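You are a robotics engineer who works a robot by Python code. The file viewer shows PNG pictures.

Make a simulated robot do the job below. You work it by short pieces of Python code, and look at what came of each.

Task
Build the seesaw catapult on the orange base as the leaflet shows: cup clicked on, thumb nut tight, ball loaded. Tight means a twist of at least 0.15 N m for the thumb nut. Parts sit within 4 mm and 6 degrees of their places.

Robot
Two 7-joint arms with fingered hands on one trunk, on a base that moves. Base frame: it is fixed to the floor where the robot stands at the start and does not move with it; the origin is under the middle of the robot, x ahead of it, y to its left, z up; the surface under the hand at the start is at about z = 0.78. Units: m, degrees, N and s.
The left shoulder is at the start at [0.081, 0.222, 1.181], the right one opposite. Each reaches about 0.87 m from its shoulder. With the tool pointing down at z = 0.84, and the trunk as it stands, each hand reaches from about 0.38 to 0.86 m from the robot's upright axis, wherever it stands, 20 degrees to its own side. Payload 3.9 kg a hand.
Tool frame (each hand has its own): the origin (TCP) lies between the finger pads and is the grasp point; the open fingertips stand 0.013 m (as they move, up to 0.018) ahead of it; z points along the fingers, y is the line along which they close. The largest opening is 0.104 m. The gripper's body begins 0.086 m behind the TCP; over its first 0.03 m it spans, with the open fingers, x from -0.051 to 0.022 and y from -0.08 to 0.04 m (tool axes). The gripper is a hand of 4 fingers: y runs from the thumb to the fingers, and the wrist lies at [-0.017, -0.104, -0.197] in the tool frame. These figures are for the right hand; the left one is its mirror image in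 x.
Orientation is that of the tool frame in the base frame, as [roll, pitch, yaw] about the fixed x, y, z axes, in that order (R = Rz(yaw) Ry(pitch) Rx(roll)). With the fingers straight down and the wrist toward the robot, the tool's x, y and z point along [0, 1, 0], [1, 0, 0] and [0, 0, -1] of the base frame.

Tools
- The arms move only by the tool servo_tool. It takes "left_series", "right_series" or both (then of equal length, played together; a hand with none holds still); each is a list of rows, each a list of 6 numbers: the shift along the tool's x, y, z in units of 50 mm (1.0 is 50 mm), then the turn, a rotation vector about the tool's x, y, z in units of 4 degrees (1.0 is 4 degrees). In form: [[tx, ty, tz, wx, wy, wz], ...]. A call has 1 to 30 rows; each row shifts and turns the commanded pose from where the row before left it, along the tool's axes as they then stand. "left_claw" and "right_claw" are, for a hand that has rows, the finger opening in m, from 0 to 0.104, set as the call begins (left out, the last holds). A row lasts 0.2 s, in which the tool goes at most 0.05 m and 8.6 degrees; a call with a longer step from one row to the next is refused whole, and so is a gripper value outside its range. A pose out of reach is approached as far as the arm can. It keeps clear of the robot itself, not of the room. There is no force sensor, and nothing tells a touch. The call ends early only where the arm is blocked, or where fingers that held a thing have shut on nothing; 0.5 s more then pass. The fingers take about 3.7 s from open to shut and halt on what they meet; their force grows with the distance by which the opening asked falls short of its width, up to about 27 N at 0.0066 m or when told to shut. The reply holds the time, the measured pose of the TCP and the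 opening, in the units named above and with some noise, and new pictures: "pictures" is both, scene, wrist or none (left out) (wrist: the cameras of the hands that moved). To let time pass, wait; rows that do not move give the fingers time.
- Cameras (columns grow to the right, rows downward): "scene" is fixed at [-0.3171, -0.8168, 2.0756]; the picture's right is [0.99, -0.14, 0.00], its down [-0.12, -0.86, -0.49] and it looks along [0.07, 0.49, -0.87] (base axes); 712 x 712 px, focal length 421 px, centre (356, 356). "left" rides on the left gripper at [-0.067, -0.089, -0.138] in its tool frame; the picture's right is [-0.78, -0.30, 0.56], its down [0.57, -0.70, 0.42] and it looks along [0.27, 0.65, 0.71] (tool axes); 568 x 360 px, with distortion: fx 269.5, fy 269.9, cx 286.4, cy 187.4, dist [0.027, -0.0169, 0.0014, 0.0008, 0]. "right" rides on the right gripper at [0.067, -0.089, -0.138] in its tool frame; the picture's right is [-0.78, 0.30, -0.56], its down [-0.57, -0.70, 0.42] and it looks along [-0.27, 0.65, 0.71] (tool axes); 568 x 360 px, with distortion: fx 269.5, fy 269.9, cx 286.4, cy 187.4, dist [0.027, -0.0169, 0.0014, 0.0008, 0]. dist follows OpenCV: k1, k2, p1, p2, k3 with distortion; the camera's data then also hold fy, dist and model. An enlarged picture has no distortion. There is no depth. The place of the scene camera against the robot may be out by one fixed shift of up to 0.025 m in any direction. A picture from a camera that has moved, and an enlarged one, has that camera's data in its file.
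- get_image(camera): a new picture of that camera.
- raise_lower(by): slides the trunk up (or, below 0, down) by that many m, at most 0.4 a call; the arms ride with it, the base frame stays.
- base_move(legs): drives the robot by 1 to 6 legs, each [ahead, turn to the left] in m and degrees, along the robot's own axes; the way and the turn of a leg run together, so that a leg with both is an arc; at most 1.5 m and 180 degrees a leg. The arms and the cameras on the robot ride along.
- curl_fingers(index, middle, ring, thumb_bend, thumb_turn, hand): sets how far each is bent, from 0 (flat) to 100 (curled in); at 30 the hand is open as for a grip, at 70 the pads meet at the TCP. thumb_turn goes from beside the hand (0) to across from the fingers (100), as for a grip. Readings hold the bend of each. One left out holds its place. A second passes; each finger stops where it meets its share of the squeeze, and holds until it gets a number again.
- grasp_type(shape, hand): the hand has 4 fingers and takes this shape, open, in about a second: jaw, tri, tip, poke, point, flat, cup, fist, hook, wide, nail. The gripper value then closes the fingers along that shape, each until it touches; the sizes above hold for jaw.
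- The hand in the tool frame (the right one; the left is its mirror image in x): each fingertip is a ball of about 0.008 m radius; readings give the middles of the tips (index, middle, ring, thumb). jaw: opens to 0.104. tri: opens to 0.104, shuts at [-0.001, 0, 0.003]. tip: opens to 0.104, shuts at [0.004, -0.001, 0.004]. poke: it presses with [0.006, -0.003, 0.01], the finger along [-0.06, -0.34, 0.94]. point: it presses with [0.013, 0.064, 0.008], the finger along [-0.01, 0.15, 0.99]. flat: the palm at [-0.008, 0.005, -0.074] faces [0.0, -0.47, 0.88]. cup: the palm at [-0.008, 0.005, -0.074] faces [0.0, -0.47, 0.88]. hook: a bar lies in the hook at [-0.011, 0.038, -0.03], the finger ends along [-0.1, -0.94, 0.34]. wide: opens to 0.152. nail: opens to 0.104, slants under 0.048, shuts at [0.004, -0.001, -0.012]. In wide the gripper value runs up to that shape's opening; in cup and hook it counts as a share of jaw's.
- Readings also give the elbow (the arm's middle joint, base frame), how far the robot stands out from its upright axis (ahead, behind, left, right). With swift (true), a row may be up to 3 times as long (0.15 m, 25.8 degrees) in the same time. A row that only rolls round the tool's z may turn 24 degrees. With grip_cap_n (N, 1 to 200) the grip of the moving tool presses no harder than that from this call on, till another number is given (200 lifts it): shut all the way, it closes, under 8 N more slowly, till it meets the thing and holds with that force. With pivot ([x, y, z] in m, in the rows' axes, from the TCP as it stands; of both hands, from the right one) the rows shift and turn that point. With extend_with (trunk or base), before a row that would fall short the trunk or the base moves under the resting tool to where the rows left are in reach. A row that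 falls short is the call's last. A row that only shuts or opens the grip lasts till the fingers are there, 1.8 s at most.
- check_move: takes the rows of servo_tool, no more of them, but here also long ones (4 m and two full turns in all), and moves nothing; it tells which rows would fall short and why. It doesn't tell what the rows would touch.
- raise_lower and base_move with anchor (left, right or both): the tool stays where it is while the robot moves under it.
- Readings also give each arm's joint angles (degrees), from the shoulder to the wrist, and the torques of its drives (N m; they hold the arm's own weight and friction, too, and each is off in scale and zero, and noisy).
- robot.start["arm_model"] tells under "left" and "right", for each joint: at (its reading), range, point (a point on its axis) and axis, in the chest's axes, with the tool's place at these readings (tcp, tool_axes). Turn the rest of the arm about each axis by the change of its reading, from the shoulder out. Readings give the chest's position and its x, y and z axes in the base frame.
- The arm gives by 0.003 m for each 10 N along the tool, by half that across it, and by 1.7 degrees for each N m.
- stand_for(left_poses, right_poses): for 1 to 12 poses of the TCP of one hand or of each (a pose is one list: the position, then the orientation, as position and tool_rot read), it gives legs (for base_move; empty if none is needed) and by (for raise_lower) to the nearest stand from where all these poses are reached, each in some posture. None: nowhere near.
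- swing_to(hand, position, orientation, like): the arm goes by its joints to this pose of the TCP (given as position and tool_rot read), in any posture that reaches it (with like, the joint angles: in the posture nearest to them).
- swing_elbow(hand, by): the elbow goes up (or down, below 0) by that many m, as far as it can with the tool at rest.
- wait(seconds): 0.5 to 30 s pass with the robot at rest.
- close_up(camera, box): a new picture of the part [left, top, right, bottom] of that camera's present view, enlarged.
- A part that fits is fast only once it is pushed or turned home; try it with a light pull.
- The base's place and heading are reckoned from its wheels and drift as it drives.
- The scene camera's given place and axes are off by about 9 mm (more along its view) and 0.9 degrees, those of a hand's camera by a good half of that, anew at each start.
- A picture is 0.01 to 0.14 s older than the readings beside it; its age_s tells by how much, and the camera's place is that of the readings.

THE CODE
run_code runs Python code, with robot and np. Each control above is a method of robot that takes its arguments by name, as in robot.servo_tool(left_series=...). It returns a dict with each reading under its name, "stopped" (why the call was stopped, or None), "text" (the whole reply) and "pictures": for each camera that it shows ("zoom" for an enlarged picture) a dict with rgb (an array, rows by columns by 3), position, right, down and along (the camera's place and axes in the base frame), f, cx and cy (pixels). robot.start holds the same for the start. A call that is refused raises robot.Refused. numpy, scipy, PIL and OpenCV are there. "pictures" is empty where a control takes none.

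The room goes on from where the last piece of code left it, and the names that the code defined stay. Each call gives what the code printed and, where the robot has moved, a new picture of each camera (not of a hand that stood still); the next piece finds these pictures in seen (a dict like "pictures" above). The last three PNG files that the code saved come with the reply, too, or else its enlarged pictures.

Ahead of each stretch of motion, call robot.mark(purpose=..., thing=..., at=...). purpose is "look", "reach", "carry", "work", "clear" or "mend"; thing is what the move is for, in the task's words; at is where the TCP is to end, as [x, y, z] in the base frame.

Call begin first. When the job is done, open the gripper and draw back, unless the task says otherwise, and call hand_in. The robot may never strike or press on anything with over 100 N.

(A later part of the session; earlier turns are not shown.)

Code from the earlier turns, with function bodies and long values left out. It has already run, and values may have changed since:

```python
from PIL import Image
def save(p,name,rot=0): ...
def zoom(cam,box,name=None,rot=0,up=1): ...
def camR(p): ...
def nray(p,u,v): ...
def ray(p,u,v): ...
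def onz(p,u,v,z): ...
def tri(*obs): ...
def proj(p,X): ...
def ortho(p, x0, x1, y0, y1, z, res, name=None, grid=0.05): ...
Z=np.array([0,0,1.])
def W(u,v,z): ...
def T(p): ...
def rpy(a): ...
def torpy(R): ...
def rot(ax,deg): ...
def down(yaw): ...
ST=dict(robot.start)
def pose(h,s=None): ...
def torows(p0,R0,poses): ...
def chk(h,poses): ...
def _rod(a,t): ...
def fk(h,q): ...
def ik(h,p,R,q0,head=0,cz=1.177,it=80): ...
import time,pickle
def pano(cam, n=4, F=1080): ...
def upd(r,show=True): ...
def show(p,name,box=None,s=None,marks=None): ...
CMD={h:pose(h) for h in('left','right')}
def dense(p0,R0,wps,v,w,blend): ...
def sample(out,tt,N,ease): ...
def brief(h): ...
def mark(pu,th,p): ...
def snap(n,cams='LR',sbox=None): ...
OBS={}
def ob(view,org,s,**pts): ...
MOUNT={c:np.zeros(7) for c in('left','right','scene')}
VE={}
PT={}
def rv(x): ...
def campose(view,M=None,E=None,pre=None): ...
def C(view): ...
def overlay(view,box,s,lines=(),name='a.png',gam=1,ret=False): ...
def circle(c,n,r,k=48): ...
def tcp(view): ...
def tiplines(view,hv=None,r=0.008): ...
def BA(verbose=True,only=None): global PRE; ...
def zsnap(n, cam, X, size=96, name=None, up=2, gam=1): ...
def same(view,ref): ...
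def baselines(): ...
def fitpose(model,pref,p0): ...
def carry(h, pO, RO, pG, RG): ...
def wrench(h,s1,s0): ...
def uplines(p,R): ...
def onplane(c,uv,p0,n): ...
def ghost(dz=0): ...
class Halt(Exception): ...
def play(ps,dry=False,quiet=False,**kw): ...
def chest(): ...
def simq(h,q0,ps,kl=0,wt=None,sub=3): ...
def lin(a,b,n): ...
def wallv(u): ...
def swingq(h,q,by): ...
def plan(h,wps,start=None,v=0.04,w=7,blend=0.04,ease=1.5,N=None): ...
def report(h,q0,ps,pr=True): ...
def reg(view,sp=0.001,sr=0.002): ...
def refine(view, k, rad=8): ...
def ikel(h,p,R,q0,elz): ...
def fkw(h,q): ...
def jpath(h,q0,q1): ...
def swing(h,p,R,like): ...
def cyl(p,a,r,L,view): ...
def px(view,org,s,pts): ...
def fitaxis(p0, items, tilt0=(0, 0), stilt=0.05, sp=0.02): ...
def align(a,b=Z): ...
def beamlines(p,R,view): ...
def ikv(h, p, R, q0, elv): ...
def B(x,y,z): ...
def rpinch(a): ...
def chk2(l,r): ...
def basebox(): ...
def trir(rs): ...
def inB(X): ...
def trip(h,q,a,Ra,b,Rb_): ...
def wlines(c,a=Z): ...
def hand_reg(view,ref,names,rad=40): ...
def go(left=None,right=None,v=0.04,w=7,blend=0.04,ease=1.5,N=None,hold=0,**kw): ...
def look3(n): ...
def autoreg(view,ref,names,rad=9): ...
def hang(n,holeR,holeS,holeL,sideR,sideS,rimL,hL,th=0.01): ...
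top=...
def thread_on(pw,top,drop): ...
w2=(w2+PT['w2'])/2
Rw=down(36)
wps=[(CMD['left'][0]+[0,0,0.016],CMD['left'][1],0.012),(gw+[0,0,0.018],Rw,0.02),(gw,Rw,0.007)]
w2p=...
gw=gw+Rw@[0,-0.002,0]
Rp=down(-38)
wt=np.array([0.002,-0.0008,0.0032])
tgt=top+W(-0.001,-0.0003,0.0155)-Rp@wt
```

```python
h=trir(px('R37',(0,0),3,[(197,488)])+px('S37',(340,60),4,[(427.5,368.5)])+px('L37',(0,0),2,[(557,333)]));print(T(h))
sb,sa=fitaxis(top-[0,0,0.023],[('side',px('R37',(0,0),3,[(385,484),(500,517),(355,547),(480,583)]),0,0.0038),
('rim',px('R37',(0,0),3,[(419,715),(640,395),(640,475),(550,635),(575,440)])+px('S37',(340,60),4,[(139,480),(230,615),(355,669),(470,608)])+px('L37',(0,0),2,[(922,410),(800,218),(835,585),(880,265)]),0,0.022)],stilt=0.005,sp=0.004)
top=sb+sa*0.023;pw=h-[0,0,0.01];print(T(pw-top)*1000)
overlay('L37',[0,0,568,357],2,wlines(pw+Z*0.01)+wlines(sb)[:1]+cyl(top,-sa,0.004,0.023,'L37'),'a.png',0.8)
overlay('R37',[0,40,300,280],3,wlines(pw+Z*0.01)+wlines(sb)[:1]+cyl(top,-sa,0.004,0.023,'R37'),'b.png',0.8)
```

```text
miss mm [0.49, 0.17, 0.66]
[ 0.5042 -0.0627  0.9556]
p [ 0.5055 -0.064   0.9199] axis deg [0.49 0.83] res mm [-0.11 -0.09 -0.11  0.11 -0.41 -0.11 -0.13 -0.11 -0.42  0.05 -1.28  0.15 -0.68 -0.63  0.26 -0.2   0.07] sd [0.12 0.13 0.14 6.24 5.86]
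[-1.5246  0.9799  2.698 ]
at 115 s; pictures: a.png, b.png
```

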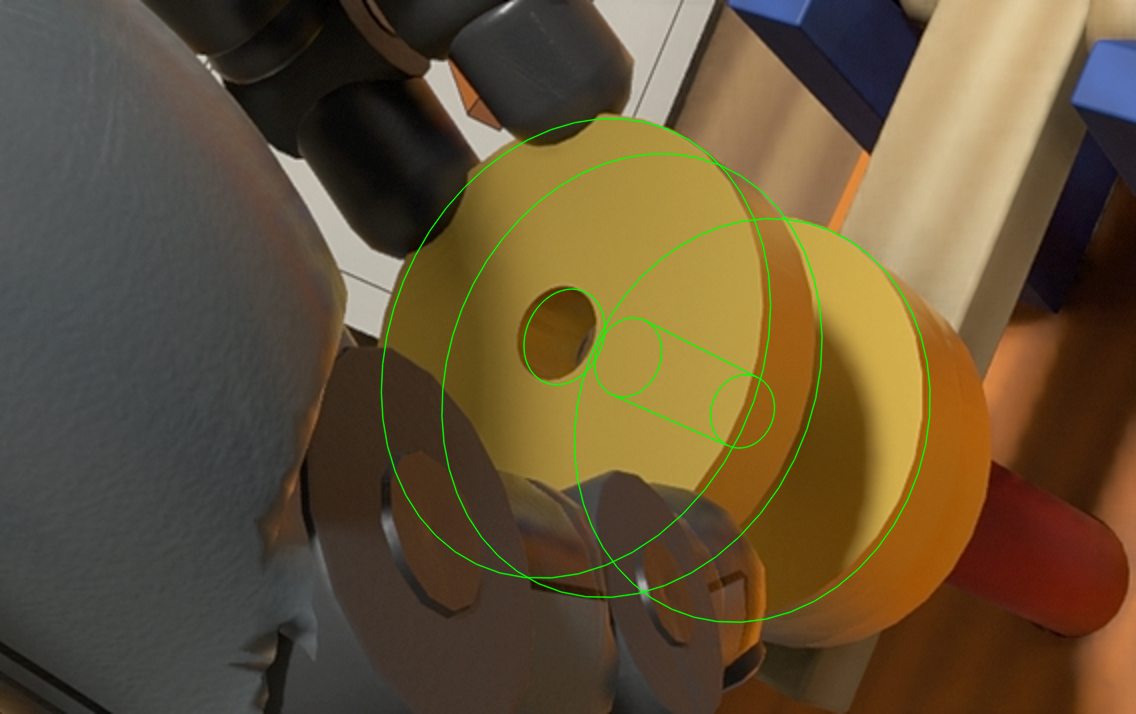

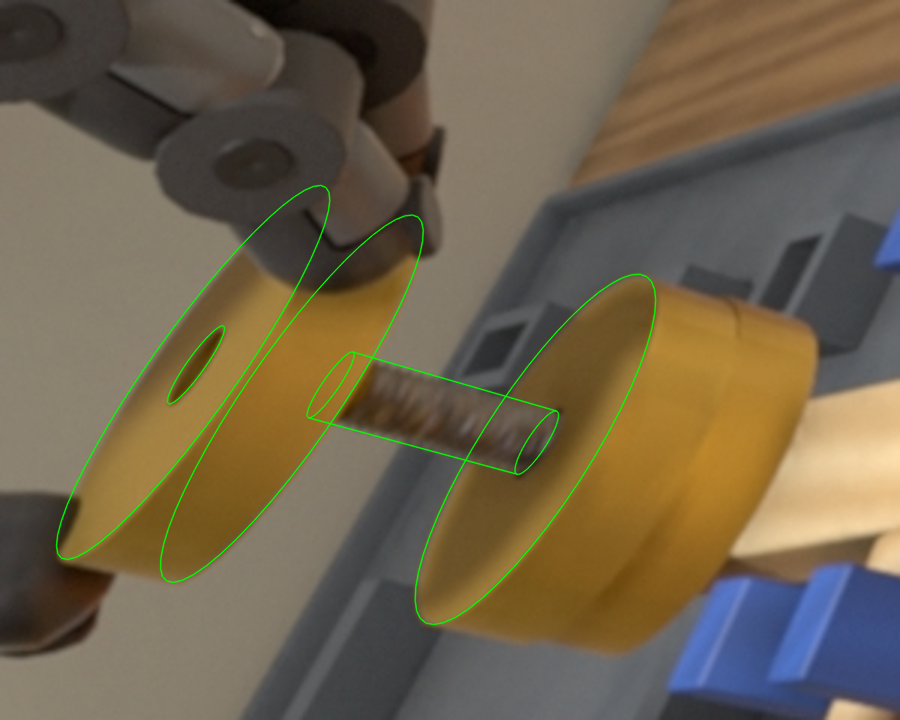

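```python
thread_on(pw,top+W(0,0.0003,-0.0005),0.022)
zsnap('R38','right',B(0,0.03,0),200);overlay('R38',[0,0,400,300],2.5,[],'b.png',0.8)
overlay('L35p',[980,100,1140,280],6,[circle(PT['nut'],Z,0.016),circle(PT['nut']-[0,0,0.011],Z,0.016)],'a.png',0.8)
overlay('L3p',[2000,360,2276,620],3,[circle(PT['nut'],Z,0.016),circle(PT['nut']-[0,0,0.011],Z,0.016),circle(PT['nut'],Z,0.0045)],'c.png',0.8)
```

```text
["left joints allow a turn about the tool's z of: [210.0, -50.0]"]
left t 116.7 T [ 0.5075 -0.0646  0.9524] meas-cmd mm [0.6 0.8 0.2] deg [ 0.  0. -0.] open 0.0341 q [35.2, 14.1, -41.7, 115.9, 23.5, -91.8, 26.4] elbow [0.265 0.254 0.957] cz 1.1771
   tips [[-0.0093, 0.0227, 0.0044], [0.0114, 0.0226, 0.0042], [0.0301, -0.0047, -0.0642], [0.0008, -0.0287, 0.003]] tq [12.57, -1.51, 6.7, 6.97, -0.89, 0.86, 0.09]
(array([-0.4,  0. ,  0.2]), array([ 0.49, -0.08,  0.51, -0.12,  0.13, -0.01, -0.03]))
["left joints allow a turn about the tool's z of: [210.0, -60.0]"]
left t 118.0 T [ 0.5066 -0.0644  0.9337] meas-cmd mm [-0.3  1.1 -1.5] deg [ 0.  0. -0.] open 0.0341 q [33.5, 14.6, -43.1, 115.2, 22.3, -89.4, 26.2] elbow [0.261 0.258 0.951] cz 1.177
   tips [[-0.0093, 0.0227, 0.0044], [0.0114, 0.0226, 0.0042], [0.0301, -0.0047, -0.0642], [0.0008, -0.0287, 0.003]] tq [12.06, -2.47, 5.78, 7.25, -1.14, 0.81, 0.13]
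(array([-0.4,  0.3,  0.5]), array([-0.02, -1.04, -0.41,  0.16, -0.12, -0.06,  0.01]))
at 118 s; pictures: scene, left, b.png, a.png, c.png
```

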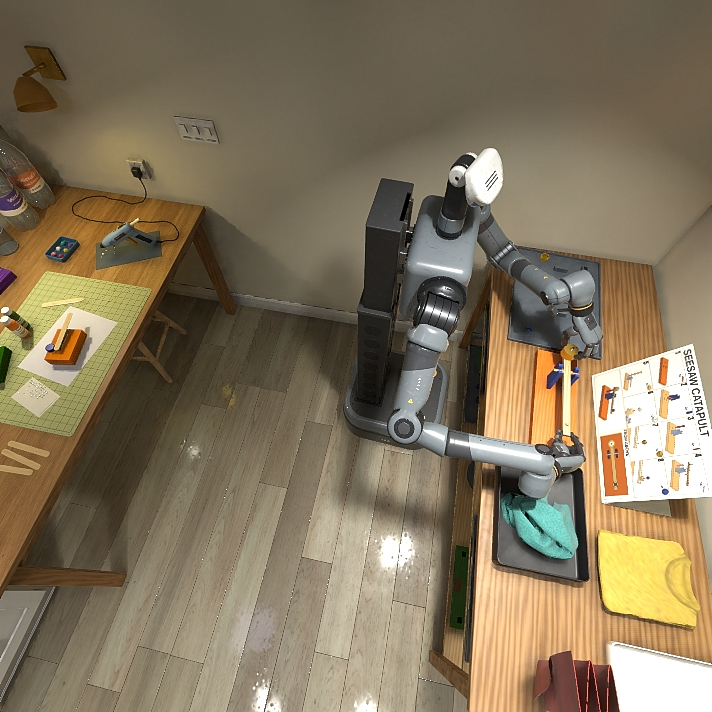

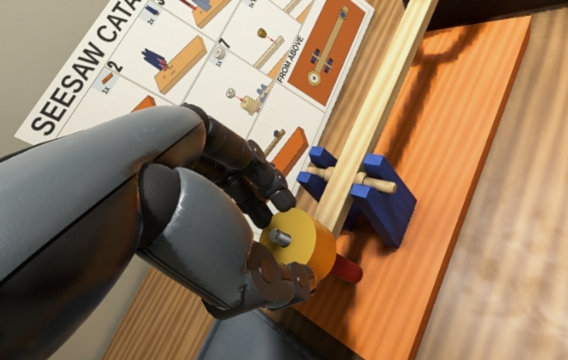

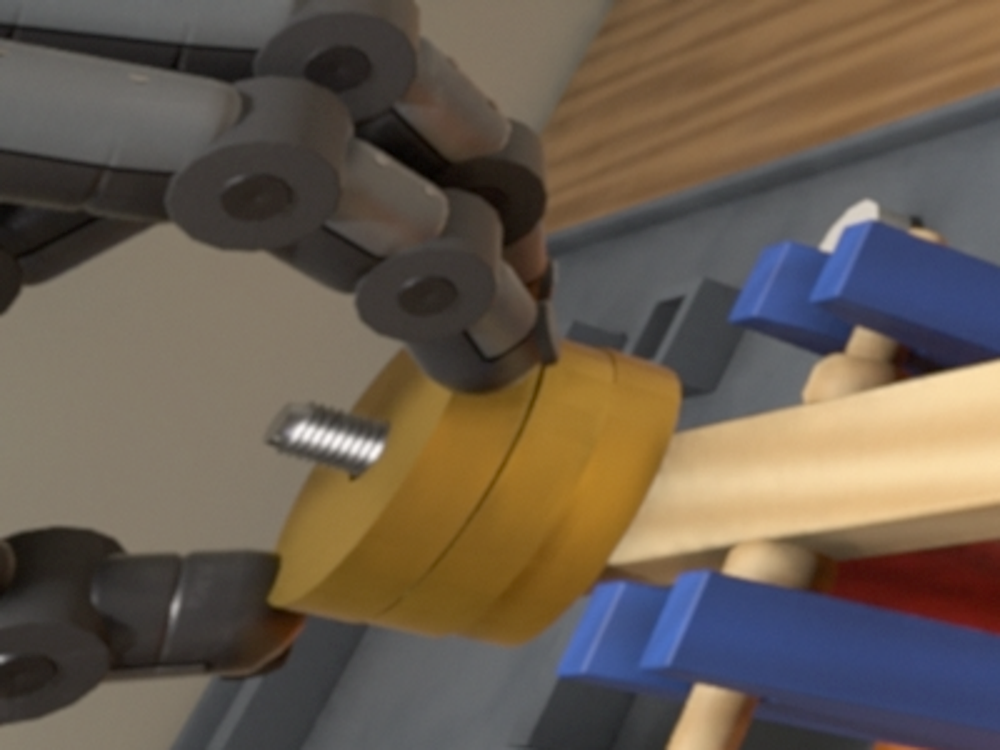

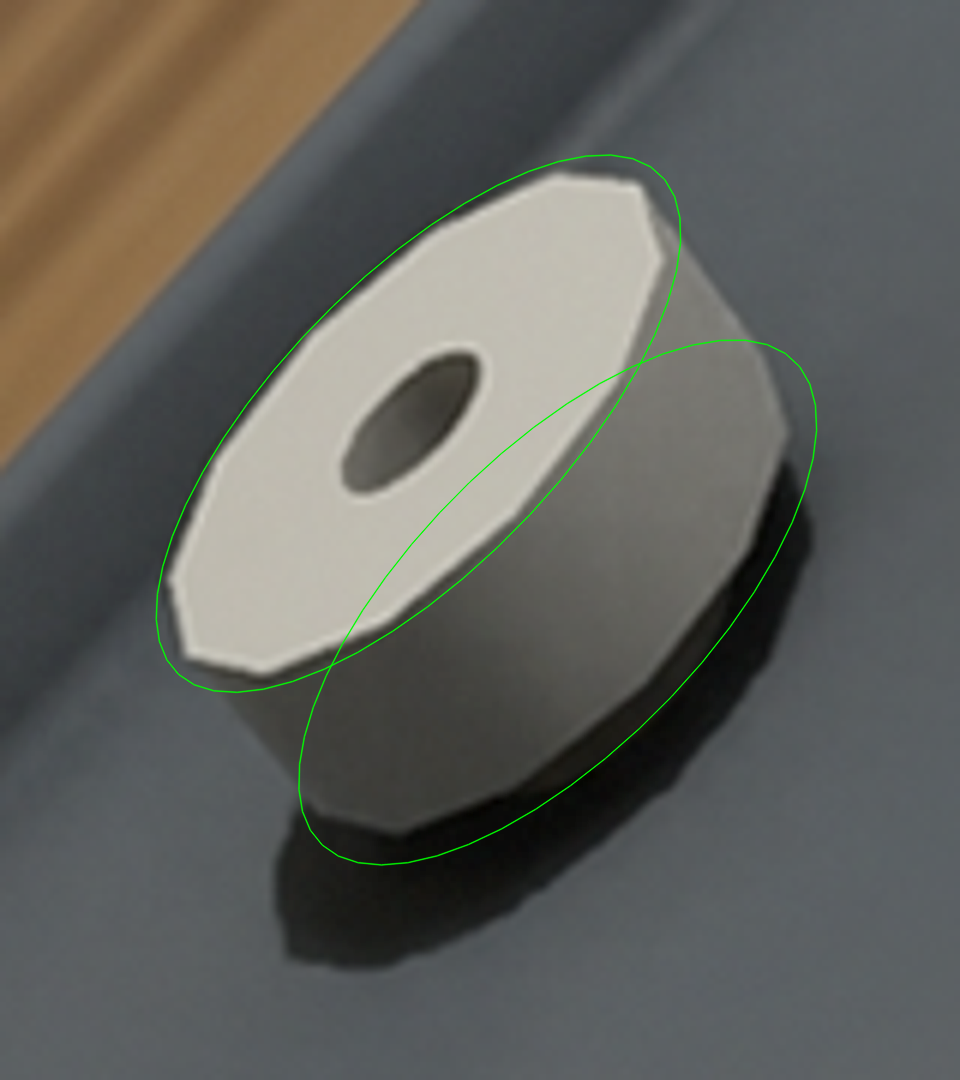

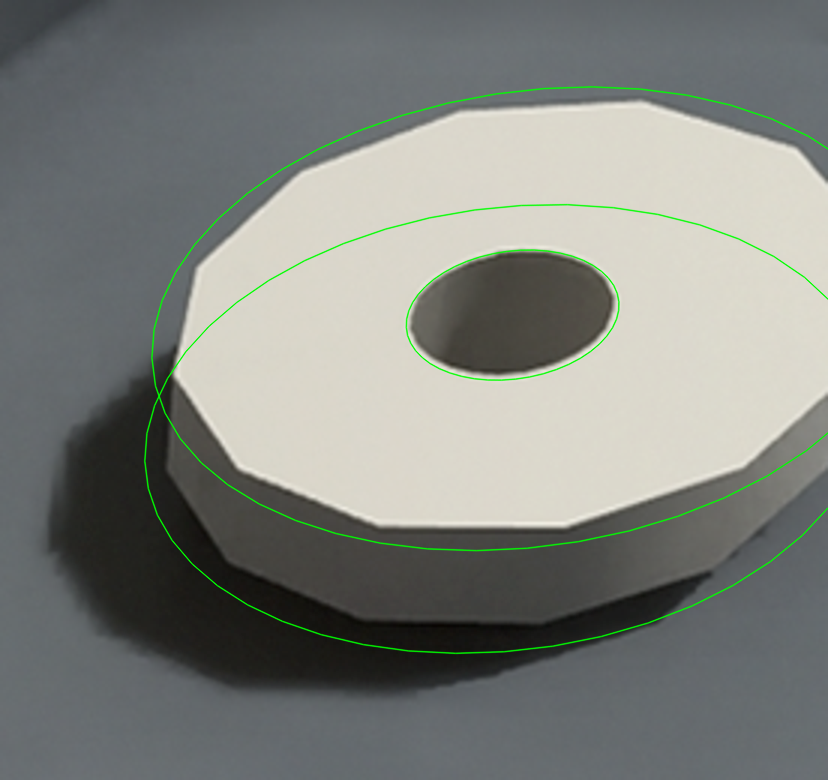

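```python
for uv in[(640,300),(300,510)]:
    o,d=px('L1',(1240,540),1.5,[uv])[0];print(T(o+d*(0.7935-o[2])/d[2]))
p2,R1=CMD['left']
Rn=down(-25);gn=PT['nut'].copy();gn[2]=0.7983;gn-=Rn@[0.001,-0.0005,0]
wps=[(p2+[0,0,0.035],R1,0.02),(W(0.53,0.0,0.965),down(-33),0.04),(gn+[0,0,0.055],Rn,0.04),(gn+[0,0,0.008],Rn,0.02),(gn,Rn,0.006)]
ps=go(left=wps,blend=0.018,dry=True)['left']
c=top+[0,0,0.012]
ps+=plan('left',[(gn+[0,0,0.04],Rn),(c+W(0,0.05,0.03),down(0)),(c,down(0))],start=(gn,Rn))
q=simq('left',ST['left_joint angles'],ps)[-1][0]
print(q)
q=swingq('left',q,0.03)
ys=np.arange(0,-271,-15)
for y,x in zip(ys,simq('left',q,[(c,down(y)) for y in ys])): print(y,x[0].round(0),x[1].round(3))
print(chk('left',[(c,down(y)) for y in [-20,0,20]]).split('\n')[0]);print(chk('left',[(c,down(y)) for y in np.arange(-40,-300,-20)]).split('\n')[0])
```

```text
[0.6625 0.0787 0.7935]
[0.6645 0.1782 0.7935]
left wall gap 0.161 elbow zmin 0.943 end [0.213 0.325 0.943] q [ 23.  26. -28.  96.  27. -65.  11.] margins [ 89.  37. 104.  26. 135.  21. 146.]
14 rows ['every row is in reach']
[  35.3957    3.3712  -47.0206  109.1915   -2.3083 -107.4713   56.3015]
0 [  43.   13.  -53.  112.   10. -107.   67.] [0.292 0.237 0.981]
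-15 [ 42.  18. -51. 116.  17. -99.  55.] [0.291 0.261 0.983]
-30 [ 41.  22. -49. 118.  26. -91.  42.] [0.29  0.282 0.987]
-45 [ 42.  25. -46. 117.  36. -85.  28.] [0.292 0.296 0.994]
-60 [ 43.  27. -43. 115.  49. -81.  12.] [0.297 0.305 1.004]
-75 [ 46.  28. -41. 112.  61. -80.  -5.] [0.306 0.306 1.015]
-90 [ 49.  27. -40. 106.  73. -82. -21.] [0.317 0.299 1.028]
-105 [ 53.  25. -39.  99.  82. -86. -37.] [0.33  0.286 1.041]
-120 [ 57.  23. -40.  91.  89. -93. -52.] [0.342 0.268 1.056]
-135 [  61.   19.  -41.   83.   94. -100.  -66.] [0.353 0.246 1.071]
-150 [  66.   16.  -42.   75.   97. -107.  -80.] [0.361 0.221 1.088]
-165 [  70.   12.  -45.   68.   98. -114.  -93.] [0.366 0.196 1.103]
-180 [  74.    9.  -48.   63.   98. -120. -107.] [0.367 0.172 1.117]
-195 [  77.    6.  -51.   59.   96. -125. -121.] [0.366 0.154 1.127]
-210 [  79.    4.  -55.   59.   93. -128. -135.] [0.364 0.142 1.133]
-225 [  80.    4.  -59.   62.   89. -130. -148.] [0.364 0.138 1.137]
-240 [  81.    5.  -63.   67.   86. -131. -161.] [0.365 0.142 1.139]
-255 [  82.    7.  -68.   74.   82. -130. -173.] [0.368 0.151 1.143]
-270 [  82.   10.  -71.   81.   77. -128. -186.] [0.372 0.165 1.149]
every row is in reach
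left hand would fall short: row 12, 13 (row 12: joint 6, 7 at its end (1 is at the shoulder); short by 0.001 m and 6.0 degrees; another posture of the arm reaches the last pose; with extend_with the robot looks for a place from which the rows are in reach)
at 118 s; pictures: scene
```

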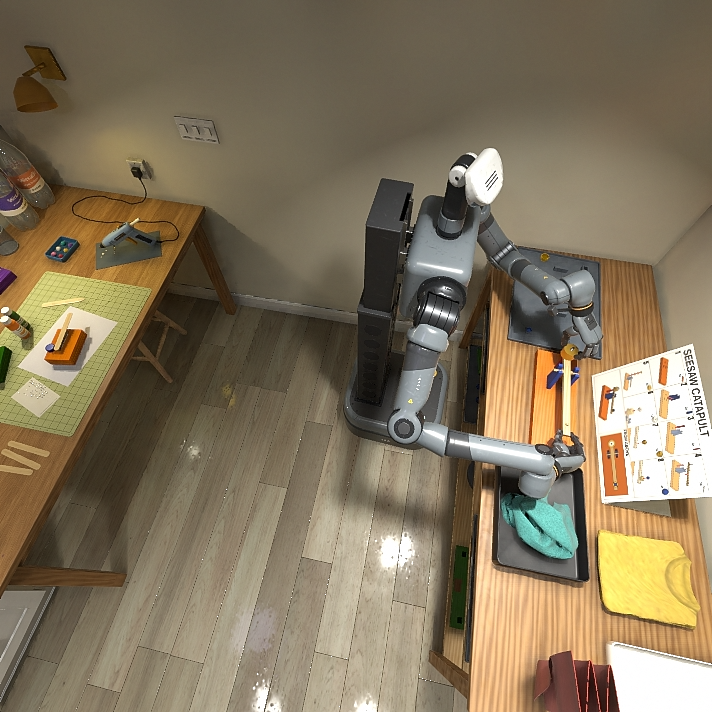

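```python
mark('clear','third brass weight',p2+[0,0,0.035])
go(left=[(p2,R1)],N=2,left_claw=0.054,quiet=True)
Rn=down(-45);gn=PT['nut'].copy();gn[2]=0.7985;gn-=Rn@[0.001,0.0,0]
mark('reach','thumb nut',gn)
go(left=[(p2+[0,0,0.035],R1,0.02),(W(0.52,-0.015,0.972),down(-38),0.03)],blend=0.015)
snap('39','L');zsnap('R39','right',B(0,0.03,0),200);same('R39','R37');autoreg('R39','R29',['lfi','lfo','Nnrs','Nfrs']);zsnap('S39','scene',B(0,0,-0.03),118)
go(left=[(gn+[0,0,0.06],Rn,0.04),(gn+[0,0,0.008],Rn,0.02),(gn,Rn,0.006)],blend=0.02,left_claw=0.042)
def nlines(c,a=Z): return [circle(c,a,0.015),circle(c,a,0.0043),circle(c-np.array(a)*0.0105,a,0.015)]
zsnap('L40','left',PT['nut'],170);overlay('L40',[0,0,568,357],2,nlines(PT['nut'])+tiplines('L40'),'a.png',0.8)
```

```text
["left joints allow a turn about the tool's z of: [210.0, -50.0]"]
left t 120.7 T [ 0.519  -0.016   0.9707] meas-cmd mm [-1.  -1.  -1.3] deg [-0.14 -0.02  0.  ] open 0.0539 q [33.8, 18.3, -34.6, 119.8, 28.8, -94.2, 21.8] elbow [0.263 0.278 0.958] cz 1.1771
   tips [[-0.0093, 0.0337, 0.0044], [0.0108, 0.0353, 0.0034], [0.03, -0.0066, -0.0542], [-0.0002, -0.036, 0.0029]] tq [13.02, -0.53, 5.06, 6.03, -0.93, 0.66, 0.08]
reg R39 [-0.5 -0.4 -0.1  2.1 -2.6  2.2] res [ 0.1  0.6 -0.4 -0.7 -0.1  0.1  0.2 -0.1]
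["left joints allow a turn about the tool's z of: [80.0, -170.0]"]
left t 123.4 T [0.6198 0.1355 0.7982] meas-cmd mm [ 0.1  0.3 -0.3] deg [ 0.14  0.14 -0.2 ] open 0.042 q [25.6, 27.8, -25.4, 92.3, 45.3, -66.5, -14.1] elbow [0.227 0.333 0.958] cz 1.1771
   tips [[-0.0086, 0.0282, 0.0035], [0.0111, 0.0283, 0.004], [0.03, -0.0066, -0.0542], [-0.0006, -0.0293, 0.0036]] tq [13.58, 3.79, 6.39, 7.46, -0.53, 0.79, 0.01]
at 123 s; pictures: scene, left, L.png, a.png
```

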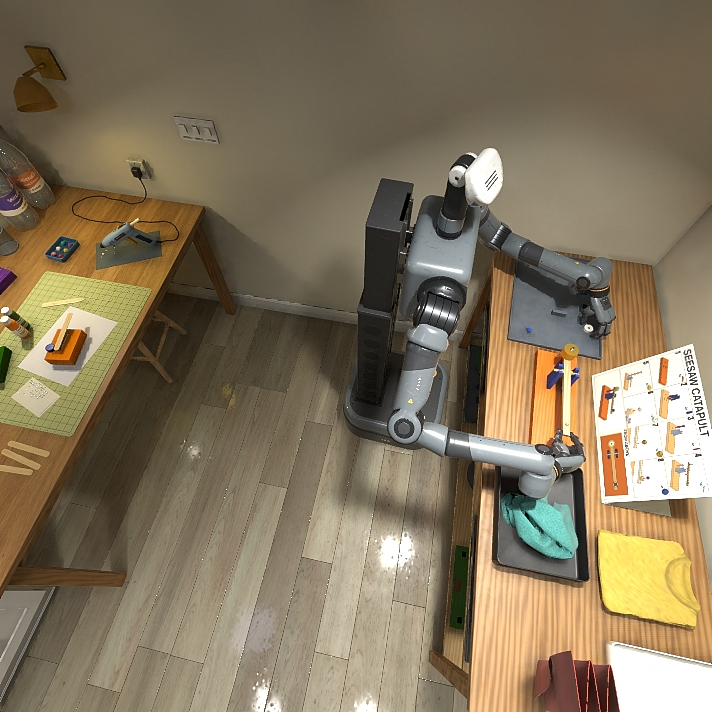

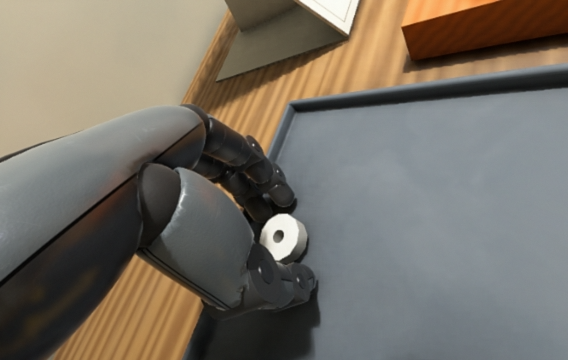

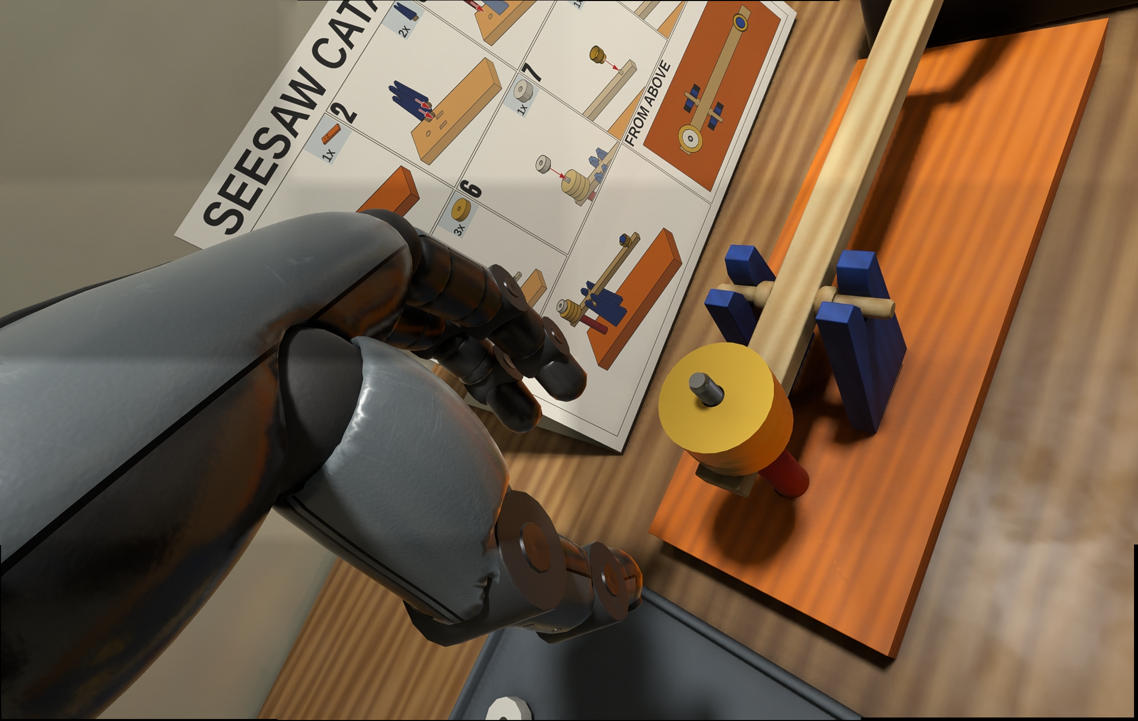

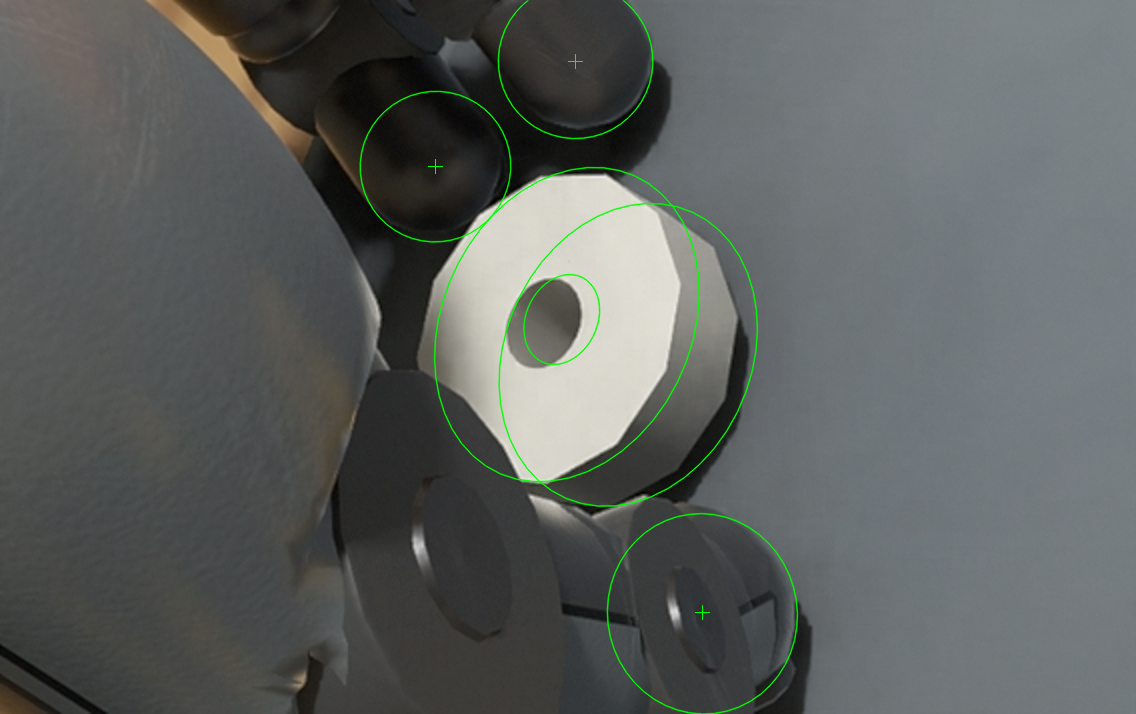

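```python
ob('L27',(0,0),2,w3=(572,323.5));ob('L32',(0,0),2,w1=(553.5,319));ob('L35',(0,0),1.5,w2=(427,244));ob('L36',(0,0),1.5,w2=(424,250.5));ob('L40',(0,0),2,nut=(543.5,322.5))
ob('L32p',(1700,840),1,w2=(376,278));ob('L35p',(980,100),6,nut=(411.5,422))
ob('S26',(0,0),1.5,w3=(560,27))
overlay('L39',[1280,660,1840,1340],2,[],'a.png',0.8)
overlay('L39',[1280,0,2276,420],1.4,[],'b.png',0.8)
Image.fromarray(np.hstack([overlay('R39',[60,100,260,300],3,gam=0.8,ret=True),overlay('S39',[340,80,540,280],3,gam=0.8,ret=True)])).save('c.png')
```

```text
at 123 s; pictures: a.png, b.png, c.png
```

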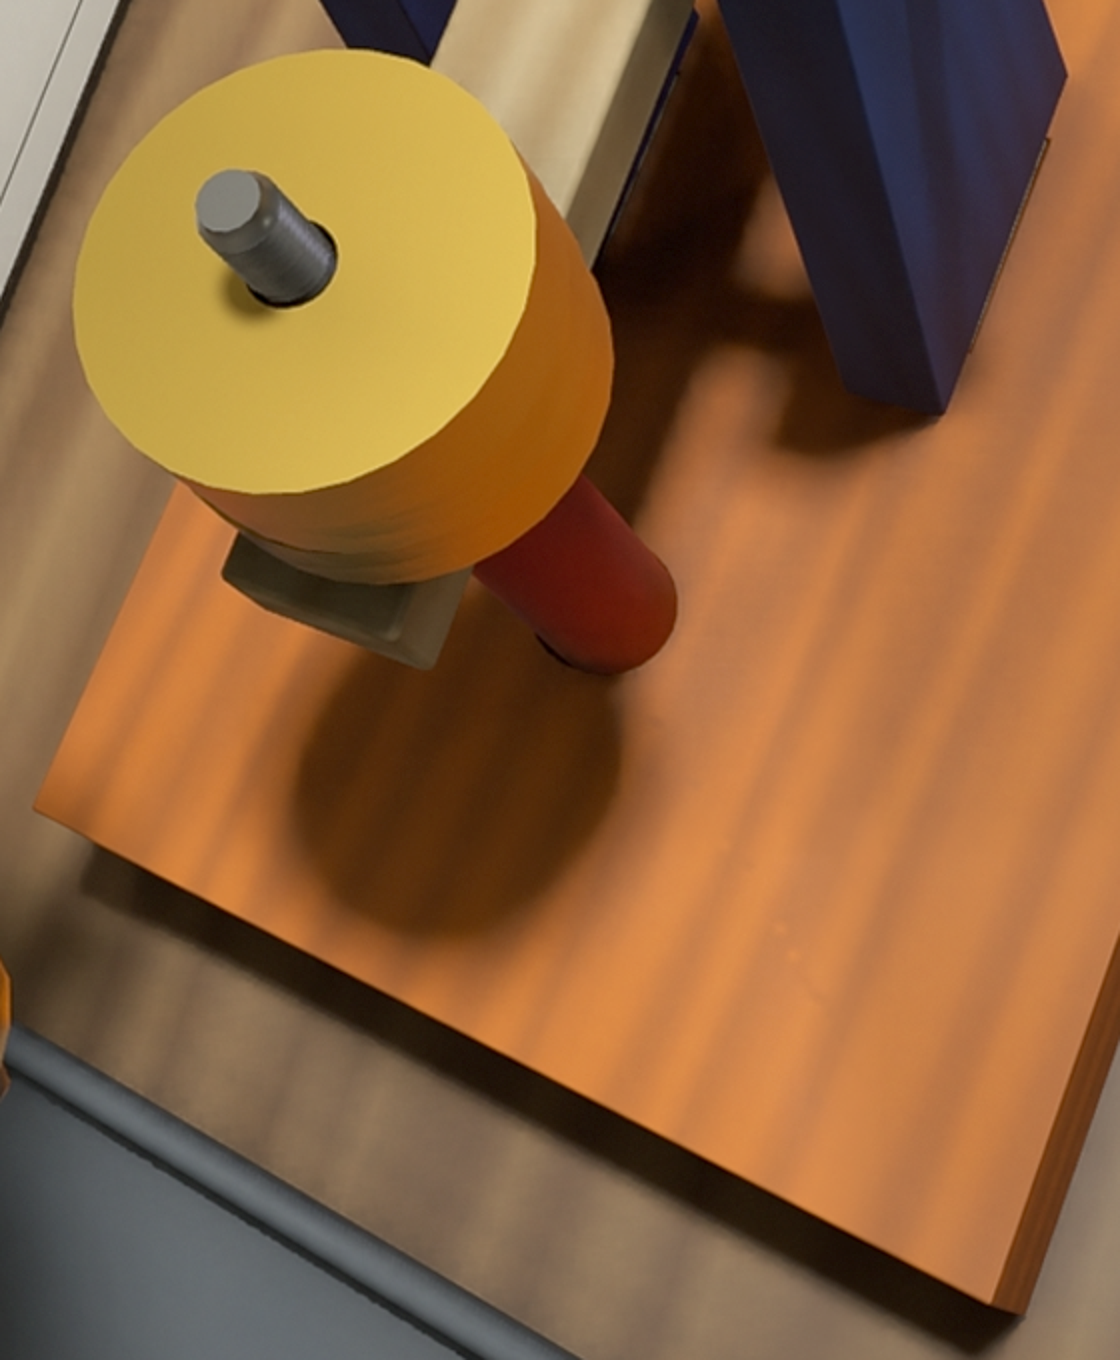

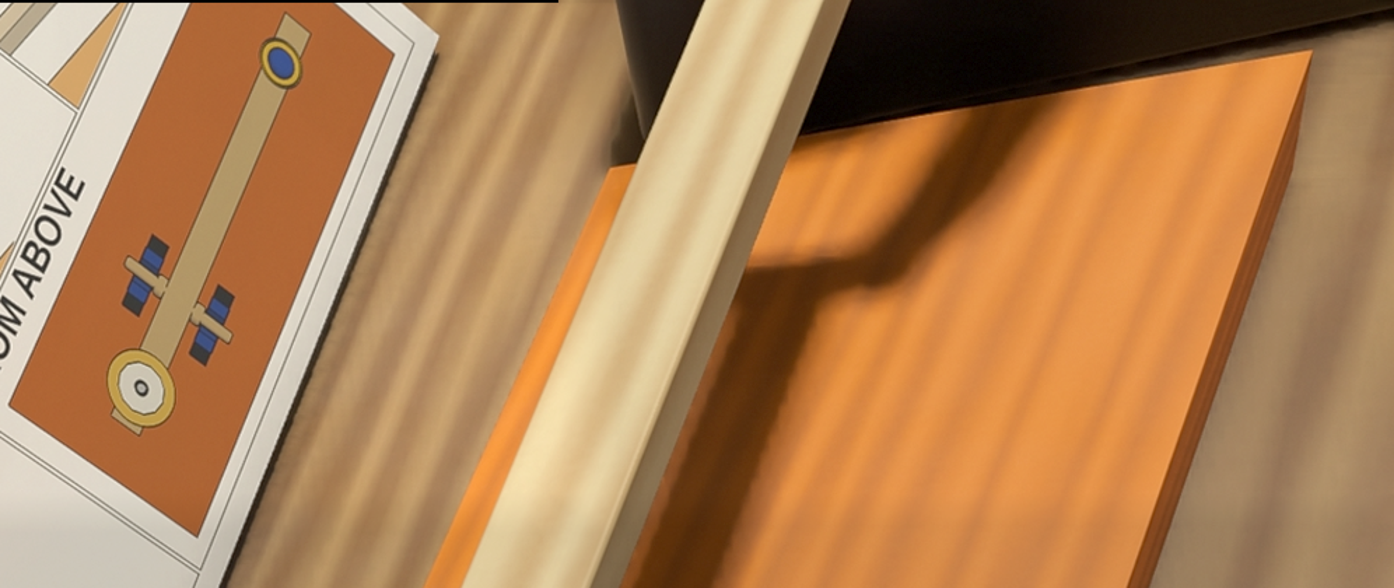

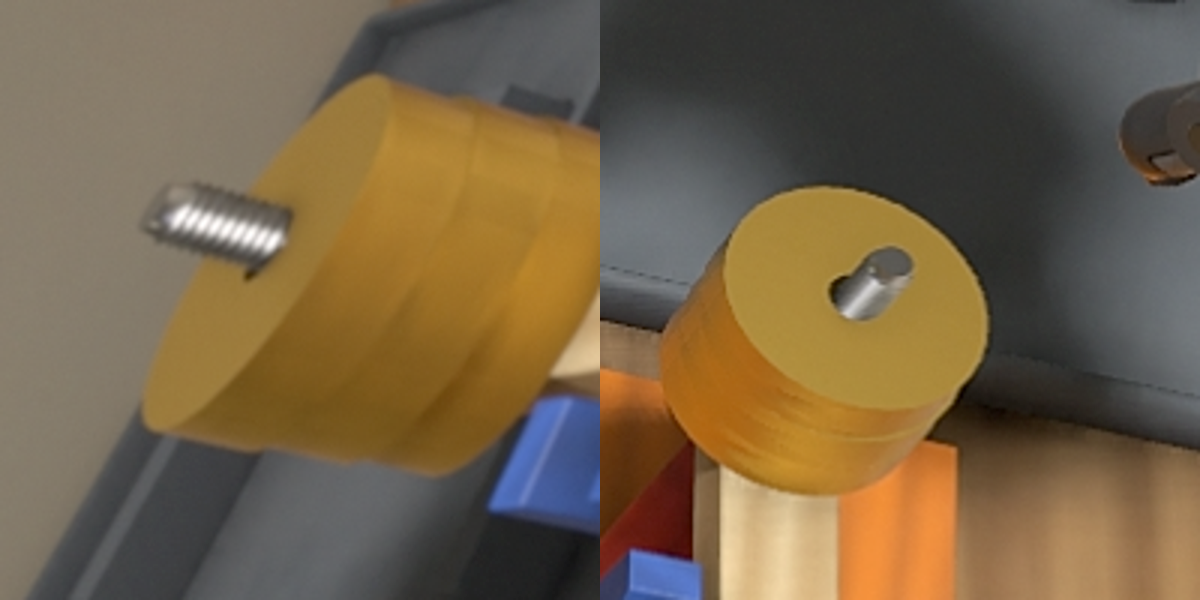

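```python
ob('L39',(1280,660),2,bfl=(33,807),bnl=(988,1304),Nnls=(943,415),Nnrs=(1067,74),T39=(229,202))
ob('L39',(1280,0),1.4,fan=(141.5,387.5),faBL=(197,538),bfr=(610,168),bnr=(1312,50))
ob('R39',(60,100),3,T39=(154,206));ob('S39',(340,80),3,T39=(890-600,264))
import copy
OLD=(copy.deepcopy(MOUNT),copy.deepcopy(VE),copy.deepcopy(PT))
for k in[('L26','Nnls'),('R20','w1')]: OBS.pop(k,None)
t=time.time();BA('T39 nut w1 w2 w3 cup ball hole bnl bfl bnr bfr'.split(),['L27','L32','L35','L36','L40','L32p','L35p','L39','R39','S39','L26']);print(time.time()-t)
```

```text
cost 207.385928501486 dof 478 pre [-0.0001 -0.0007 -0.0015]
left [ 1.6  3.3  5.1 -9.4  0.   5.5  0.8] +- [0.3 0.3 0.5 0.8 0.9 0.7 1.3]
right [ 1.5 -6.5 -5.3 -0.5  0.8 -2.1  0.4] +- [0.3 0.3 0.6 0.7 0.9 0.8 1.1]
scene [-3.3 -7.6 21.4 -7.3  3.5  7.5 -0.1] +- [1.5 1.3 2.1 0.7 1.  0.8 1.7]
L26 rms 0.56 [] [ 0.1 -0.4 -0.3 -0.2 -1.3 -1.1]
L27 rms 0.15 [] [ 0.   0.5  0.1  0.1 -0.   0. ]
L32 rms 0.07 [] [-0.1 -0.2 -0.1 -0.   0.   0. ]
L32p rms 0.06 [] [-0.4 -0.4  0.  -0.   0.   0.1]
L35 rms 0.09 [] [ 0.3 -0.   0.2 -0.  -0.  -0. ]
L35p rms 0.10 [] [ 0.   0.3 -0.1  0.   0.1  0.3]
L36 rms 0.28 [] [ 0.9  0.4  0.5  0.  -0.   0. ]
L39 rms 0.61 [] [-0.4 -0.2 -0.2 -0.4 -0.6  0.5]
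L40 rms 0.32 [] [-0.8 -0.6 -0.6  0.   0.  -0. ]
R39 rms 0.36 [] [-0.2 -0.   0.1  0.2 -0.9  0.5]
S39 rms 0.73 [] 
T39 [ 0.5056 -0.0645  0.9424] [0.3 0.3 0.4]
nut [0.6207 0.1356 0.7988] [0.3 0.3 0.4]
w1 [0.4865 0.2986 0.794 ] [0.4 0.4 0.4]
w2 [0.3944 0.2339 0.794 ] [0.3 0.3 0.4]
w3 [0.5328 0.1385 0.794 ] [0.3 0.3 0.4]
cup [0.4566 0.436  0.8048] [0.6 0.6 0.8]
ball [0.417  0.0791 0.7937] [0.4 0.5 0.6]
hole [ 0.5093 -0.065   0.8097] [0.3 0.3 0.3]
bnl [ 0.4455 -0.0064  0.8098] [0.3 0.3 0.3]
bfl [ 0.575  -0.0085  0.8098] [0.3 0.3 0.3]
bnr [ 0.4397 -0.3657  0.8098] [0.4 0.3 0.3]
bfr [ 0.5689 -0.3677  0.8097] [0.4 0.3 0.3]
5.570312976837158
at 123 s; pictures: none, as the robot has not moved
```

```python
gn=gn+Rn@[0.0008,0,0]
go(left=[(gn,Rn)],N=6,left_claw=0.0,grip_cap_n=8)
zsnap('L41','left',PT['nut'],170);overlay('L41',[0,0,568,357],2,nlines(PT['nut']),'a.png',0.8)
top=PT['T39'].copy();c=top+[0,0,0.008]
q0=np.array([43,13,-53,112,10,-107,67.])
q0=simq('left',q0,[(c,down(0))]*2)[-1][0]
for by in(0.08,0.12,0.16,0.2):
    q=swingq('left',q0,by);o1=simq('left',q,[(c,down(y)) for y in(10,20,30,40)]);o=simq('left',q,[(c,down(y)) for y in np.arange(0,-281,-20)])
    print(by,'maxv',max(x[1][1] for x in o).round(3))
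    for y,x in[(40,o1[3]),(20,o1[1]),(0,o[0]),(-60,o[3]),(-180,o[9]),(-220,o[11]),(-260,o[13])]: print('   ',y,x[0].round(0),x[1].round(3))
```

```text
["left joints allow a turn about the tool's z of: [80.0, -170.0]"]
left t 126.1 T [0.6201 0.1363 0.7992] meas-cmd mm [-0.2  0.6  0.7] deg [ 0.14  0.14 -0.2 ] open 0.0228 q [25.7, 27.9, -25.3, 92.1, 45.5, -66.4, -14.3] elbow [0.228 0.331 0.956] cz 1.177
   tips [[-0.0077, 0.018, 0.0037], [0.0108, 0.0182, 0.0042], [0.0299, -0.0055, -0.0642], [0.0, -0.021, 0.0031]] tq [13.87, 3.69, 6.02, 7.51, -0.56, 0.67, 0.13]
0.08 maxv 0.353
    40 [  59.   12.  -63.  101.   26. -125.  115.] [0.339 0.206 1.042]
    20 [  59.   20.  -65.  109.   27. -114.  101.] [0.342 0.247 1.05 ]
    0 [  58.   28.  -65.  116.   28. -100.   85.] [0.34  0.286 1.059]
    -60 [ 59.  43. -60. 117.  59. -63.  23.] [0.328 0.353 1.095]
    -180 [  80.   13.  -59.   62.  109. -113. -110.] [0.375 0.181 1.148]
    -220 [  85.    6.  -67.   60.  100. -124. -145.] [0.368 0.141 1.16 ]
    -260 [  87.   10.  -75.   76.   88. -124. -177.] [0.373 0.155 1.17 ]
0.12 maxv 0.361
    40 [  66.   17.  -68.  103.   37. -122.  123.] [0.357 0.22  1.077]
    20 [  66.   25.  -70.  111.   36. -110.  108.] [0.358 0.259 1.089]
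    0 [ 66.  32. -71. 117.  35. -96.  92.] [0.354 0.296 1.099]
    -60 [ 67.  47. -69. 118.  62. -56.  28.] [0.336 0.361 1.136]
    -180 [  83.   14.  -63.   62.  113. -111. -111.] [0.376 0.182 1.16 ]
    -220 [  87.    7.  -70.   60.  103. -122. -145.] [0.37  0.141 1.169]
    -260 [  89.   10.  -78.   76.   90. -122. -177.] [0.374 0.155 1.18 ]
0.16 maxv 0.362
    40 [  73.   21.  -73.  105.   47. -117.  129.] [0.37  0.229 1.117]
    20 [  74.   28.  -76.  113.   43. -105.  114.] [0.369 0.265 1.129]
    0 [ 73.  36. -78. 118.  41. -91.  98.] [0.363 0.301 1.139]
    -60 [ 75.  50. -77. 118.  65. -50.  31.] [0.341 0.362 1.174]
    -180 [  85.   15.  -67.   61.  116. -109. -112.] [0.378 0.182 1.171]
    -220 [  89.    7.  -73.   60.  106. -120. -146.] [0.37  0.141 1.178]
    -260 [  91.   11.  -80.   76.   93. -120. -177.] [0.374 0.154 1.19 ]
0.2 maxv 0.358
    40 [  81.   24.  -80.  106.   56. -111.  134.] [0.378 0.231 1.159]
    20 [  82.   31.  -83.  114.   50. -100.  119.] [0.376 0.265 1.17 ]
    0 [ 81.  38. -84. 119.  45. -86. 103.] [0.368 0.301 1.179]
    -60 [ 84.  52. -86. 119.  67. -43.  35.] [0.344 0.358 1.211]
    -180 [  87.   15.  -71.   61.  120. -107. -113.] [0.378 0.182 1.181]
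    -220 [  91.    8.  -75.   59.  109. -119. -147.] [0.37  0.14  1.186]
    -260 [  93.   11.  -82.   76.   95. -118. -177.] [0.374 0.152 1.199]
at 126 s; pictures: scene, left, a.png
```

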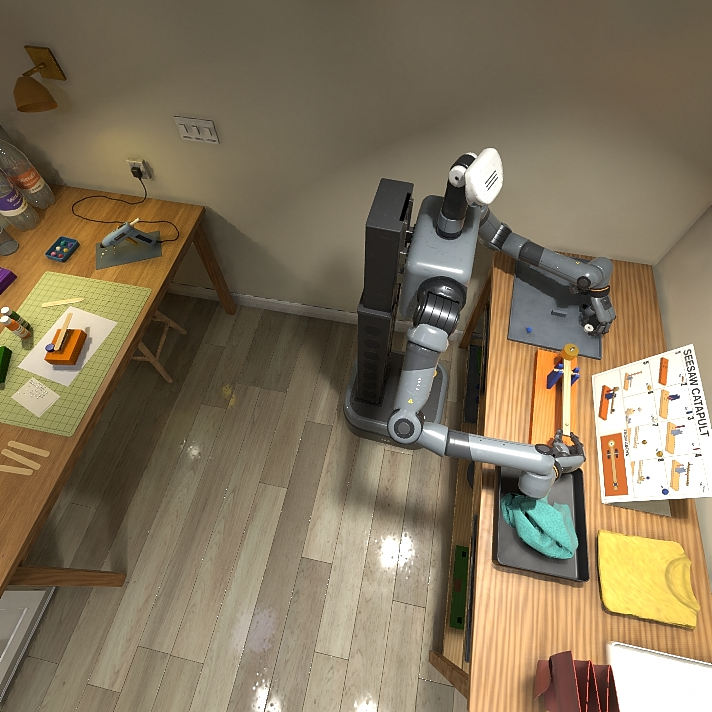

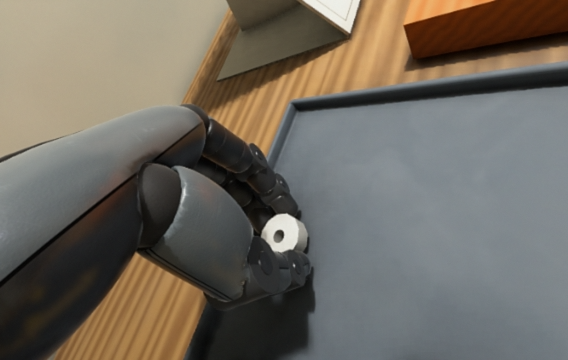

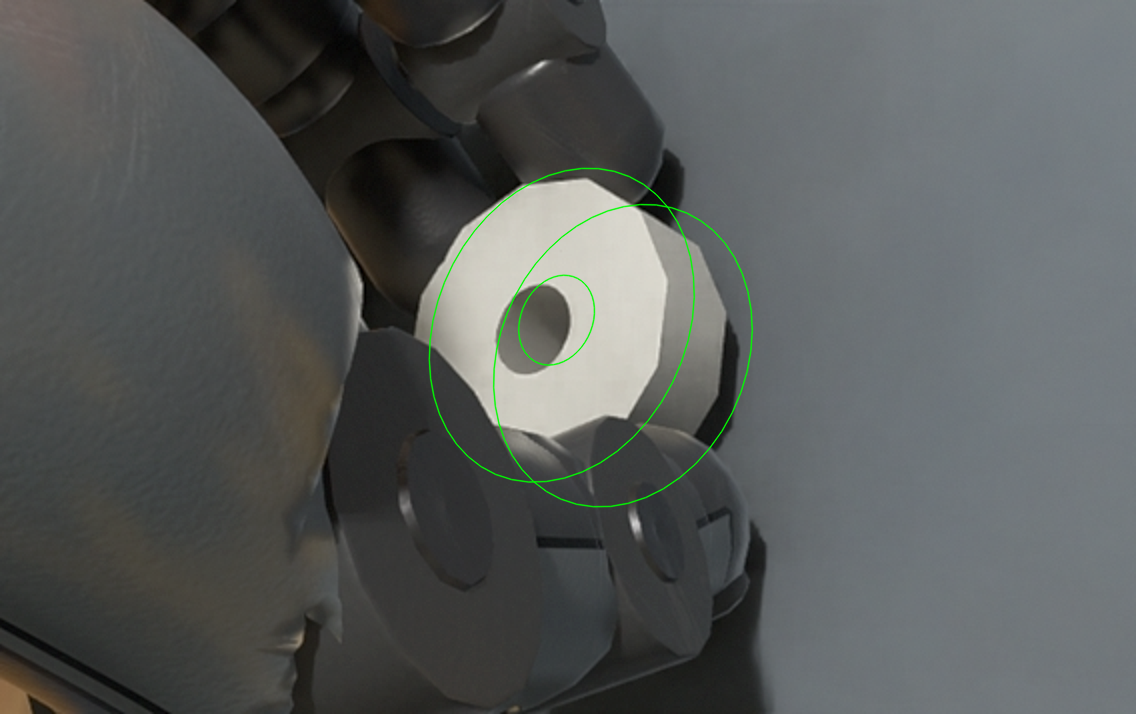

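```python
o,d=px('L41',(0,0),2,[(533.5,329.5)])[0];X=o+d*(PT['nut'][2]+0.0006-o[2])/d[2];p,R=tcp('L41');nt=R.T@(X-p);print('nut top in tool',nt)
Y0=25;Rs=down(Y0);hv=top+[0,0,0.015+0.03]-Rs@nt
mark('carry','thumb nut',hv-[0,0,0.03])
go(left=[(gn+[0,0,0.025],Rn,0.012),(gn+W(-0.04,-0.04,0.16),down(-35),0.04)],blend=0.015)
q1=ikel('left',hv,Rs,[82,31,-83,114,50,-100,119.],1.18);print(q1);jpath('left',ST['left_joint angles'],q1)
```

```text
nut top in tool [ 0.0021  0.001  -0.0002]
["left joints allow a turn about the tool's z of: [190.0, -70.0]"]
left t 128.2 T [0.5805 0.0967 0.9579] meas-cmd mm [ 0.2  1.  -0.6] deg [-0.14 -0.02  0.  ] open 0.0226 q [30.9, 28.2, -22.7, 114.5, 38.7, -88.2, 11.3] elbow [0.252 0.334 0.972] cz 1.177
   tips [[-0.0077, 0.018, 0.0037], [0.0108, 0.0182, 0.0042], [0.0299, -0.0055, -0.0642], [0.0, -0.021, 0.0031]] tq [14.1, 2.53, 6.05, 6.21, -0.74, 0.56, 0.12]
[  83.6811   29.4466  -77.5022  112.44     54.5463 -106.1408  120.9742]
  tcp [0.578 0.096 0.958] z [-0. -0. -1.] elbow [0.251 0.332 0.972]
  tcp [0.559 0.029 0.978] z [-0.1  -0.04 -0.99] elbow [0.286 0.32  0.998]
  tcp [ 0.536 -0.021  0.99 ] z [-0.17 -0.05 -0.98] elbow [0.315 0.308 1.029]
  tcp [ 0.515 -0.055  0.993] z [-0.21 -0.05 -0.98] elbow [0.34  0.295 1.063]
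  tcp [ 0.501 -0.074  0.991] z [-0.19 -0.04 -0.98] elbow [0.358 0.281 1.101]
  tcp [ 0.497 -0.077  0.987] z [-0.13 -0.02 -0.99] elbow [0.371 0.268 1.14 ]
  tcp [ 0.506 -0.067  0.987] z [-0. -0. -1.] elbow [0.378 0.255 1.18 ]
at 128 s; pictures: scene, left
```

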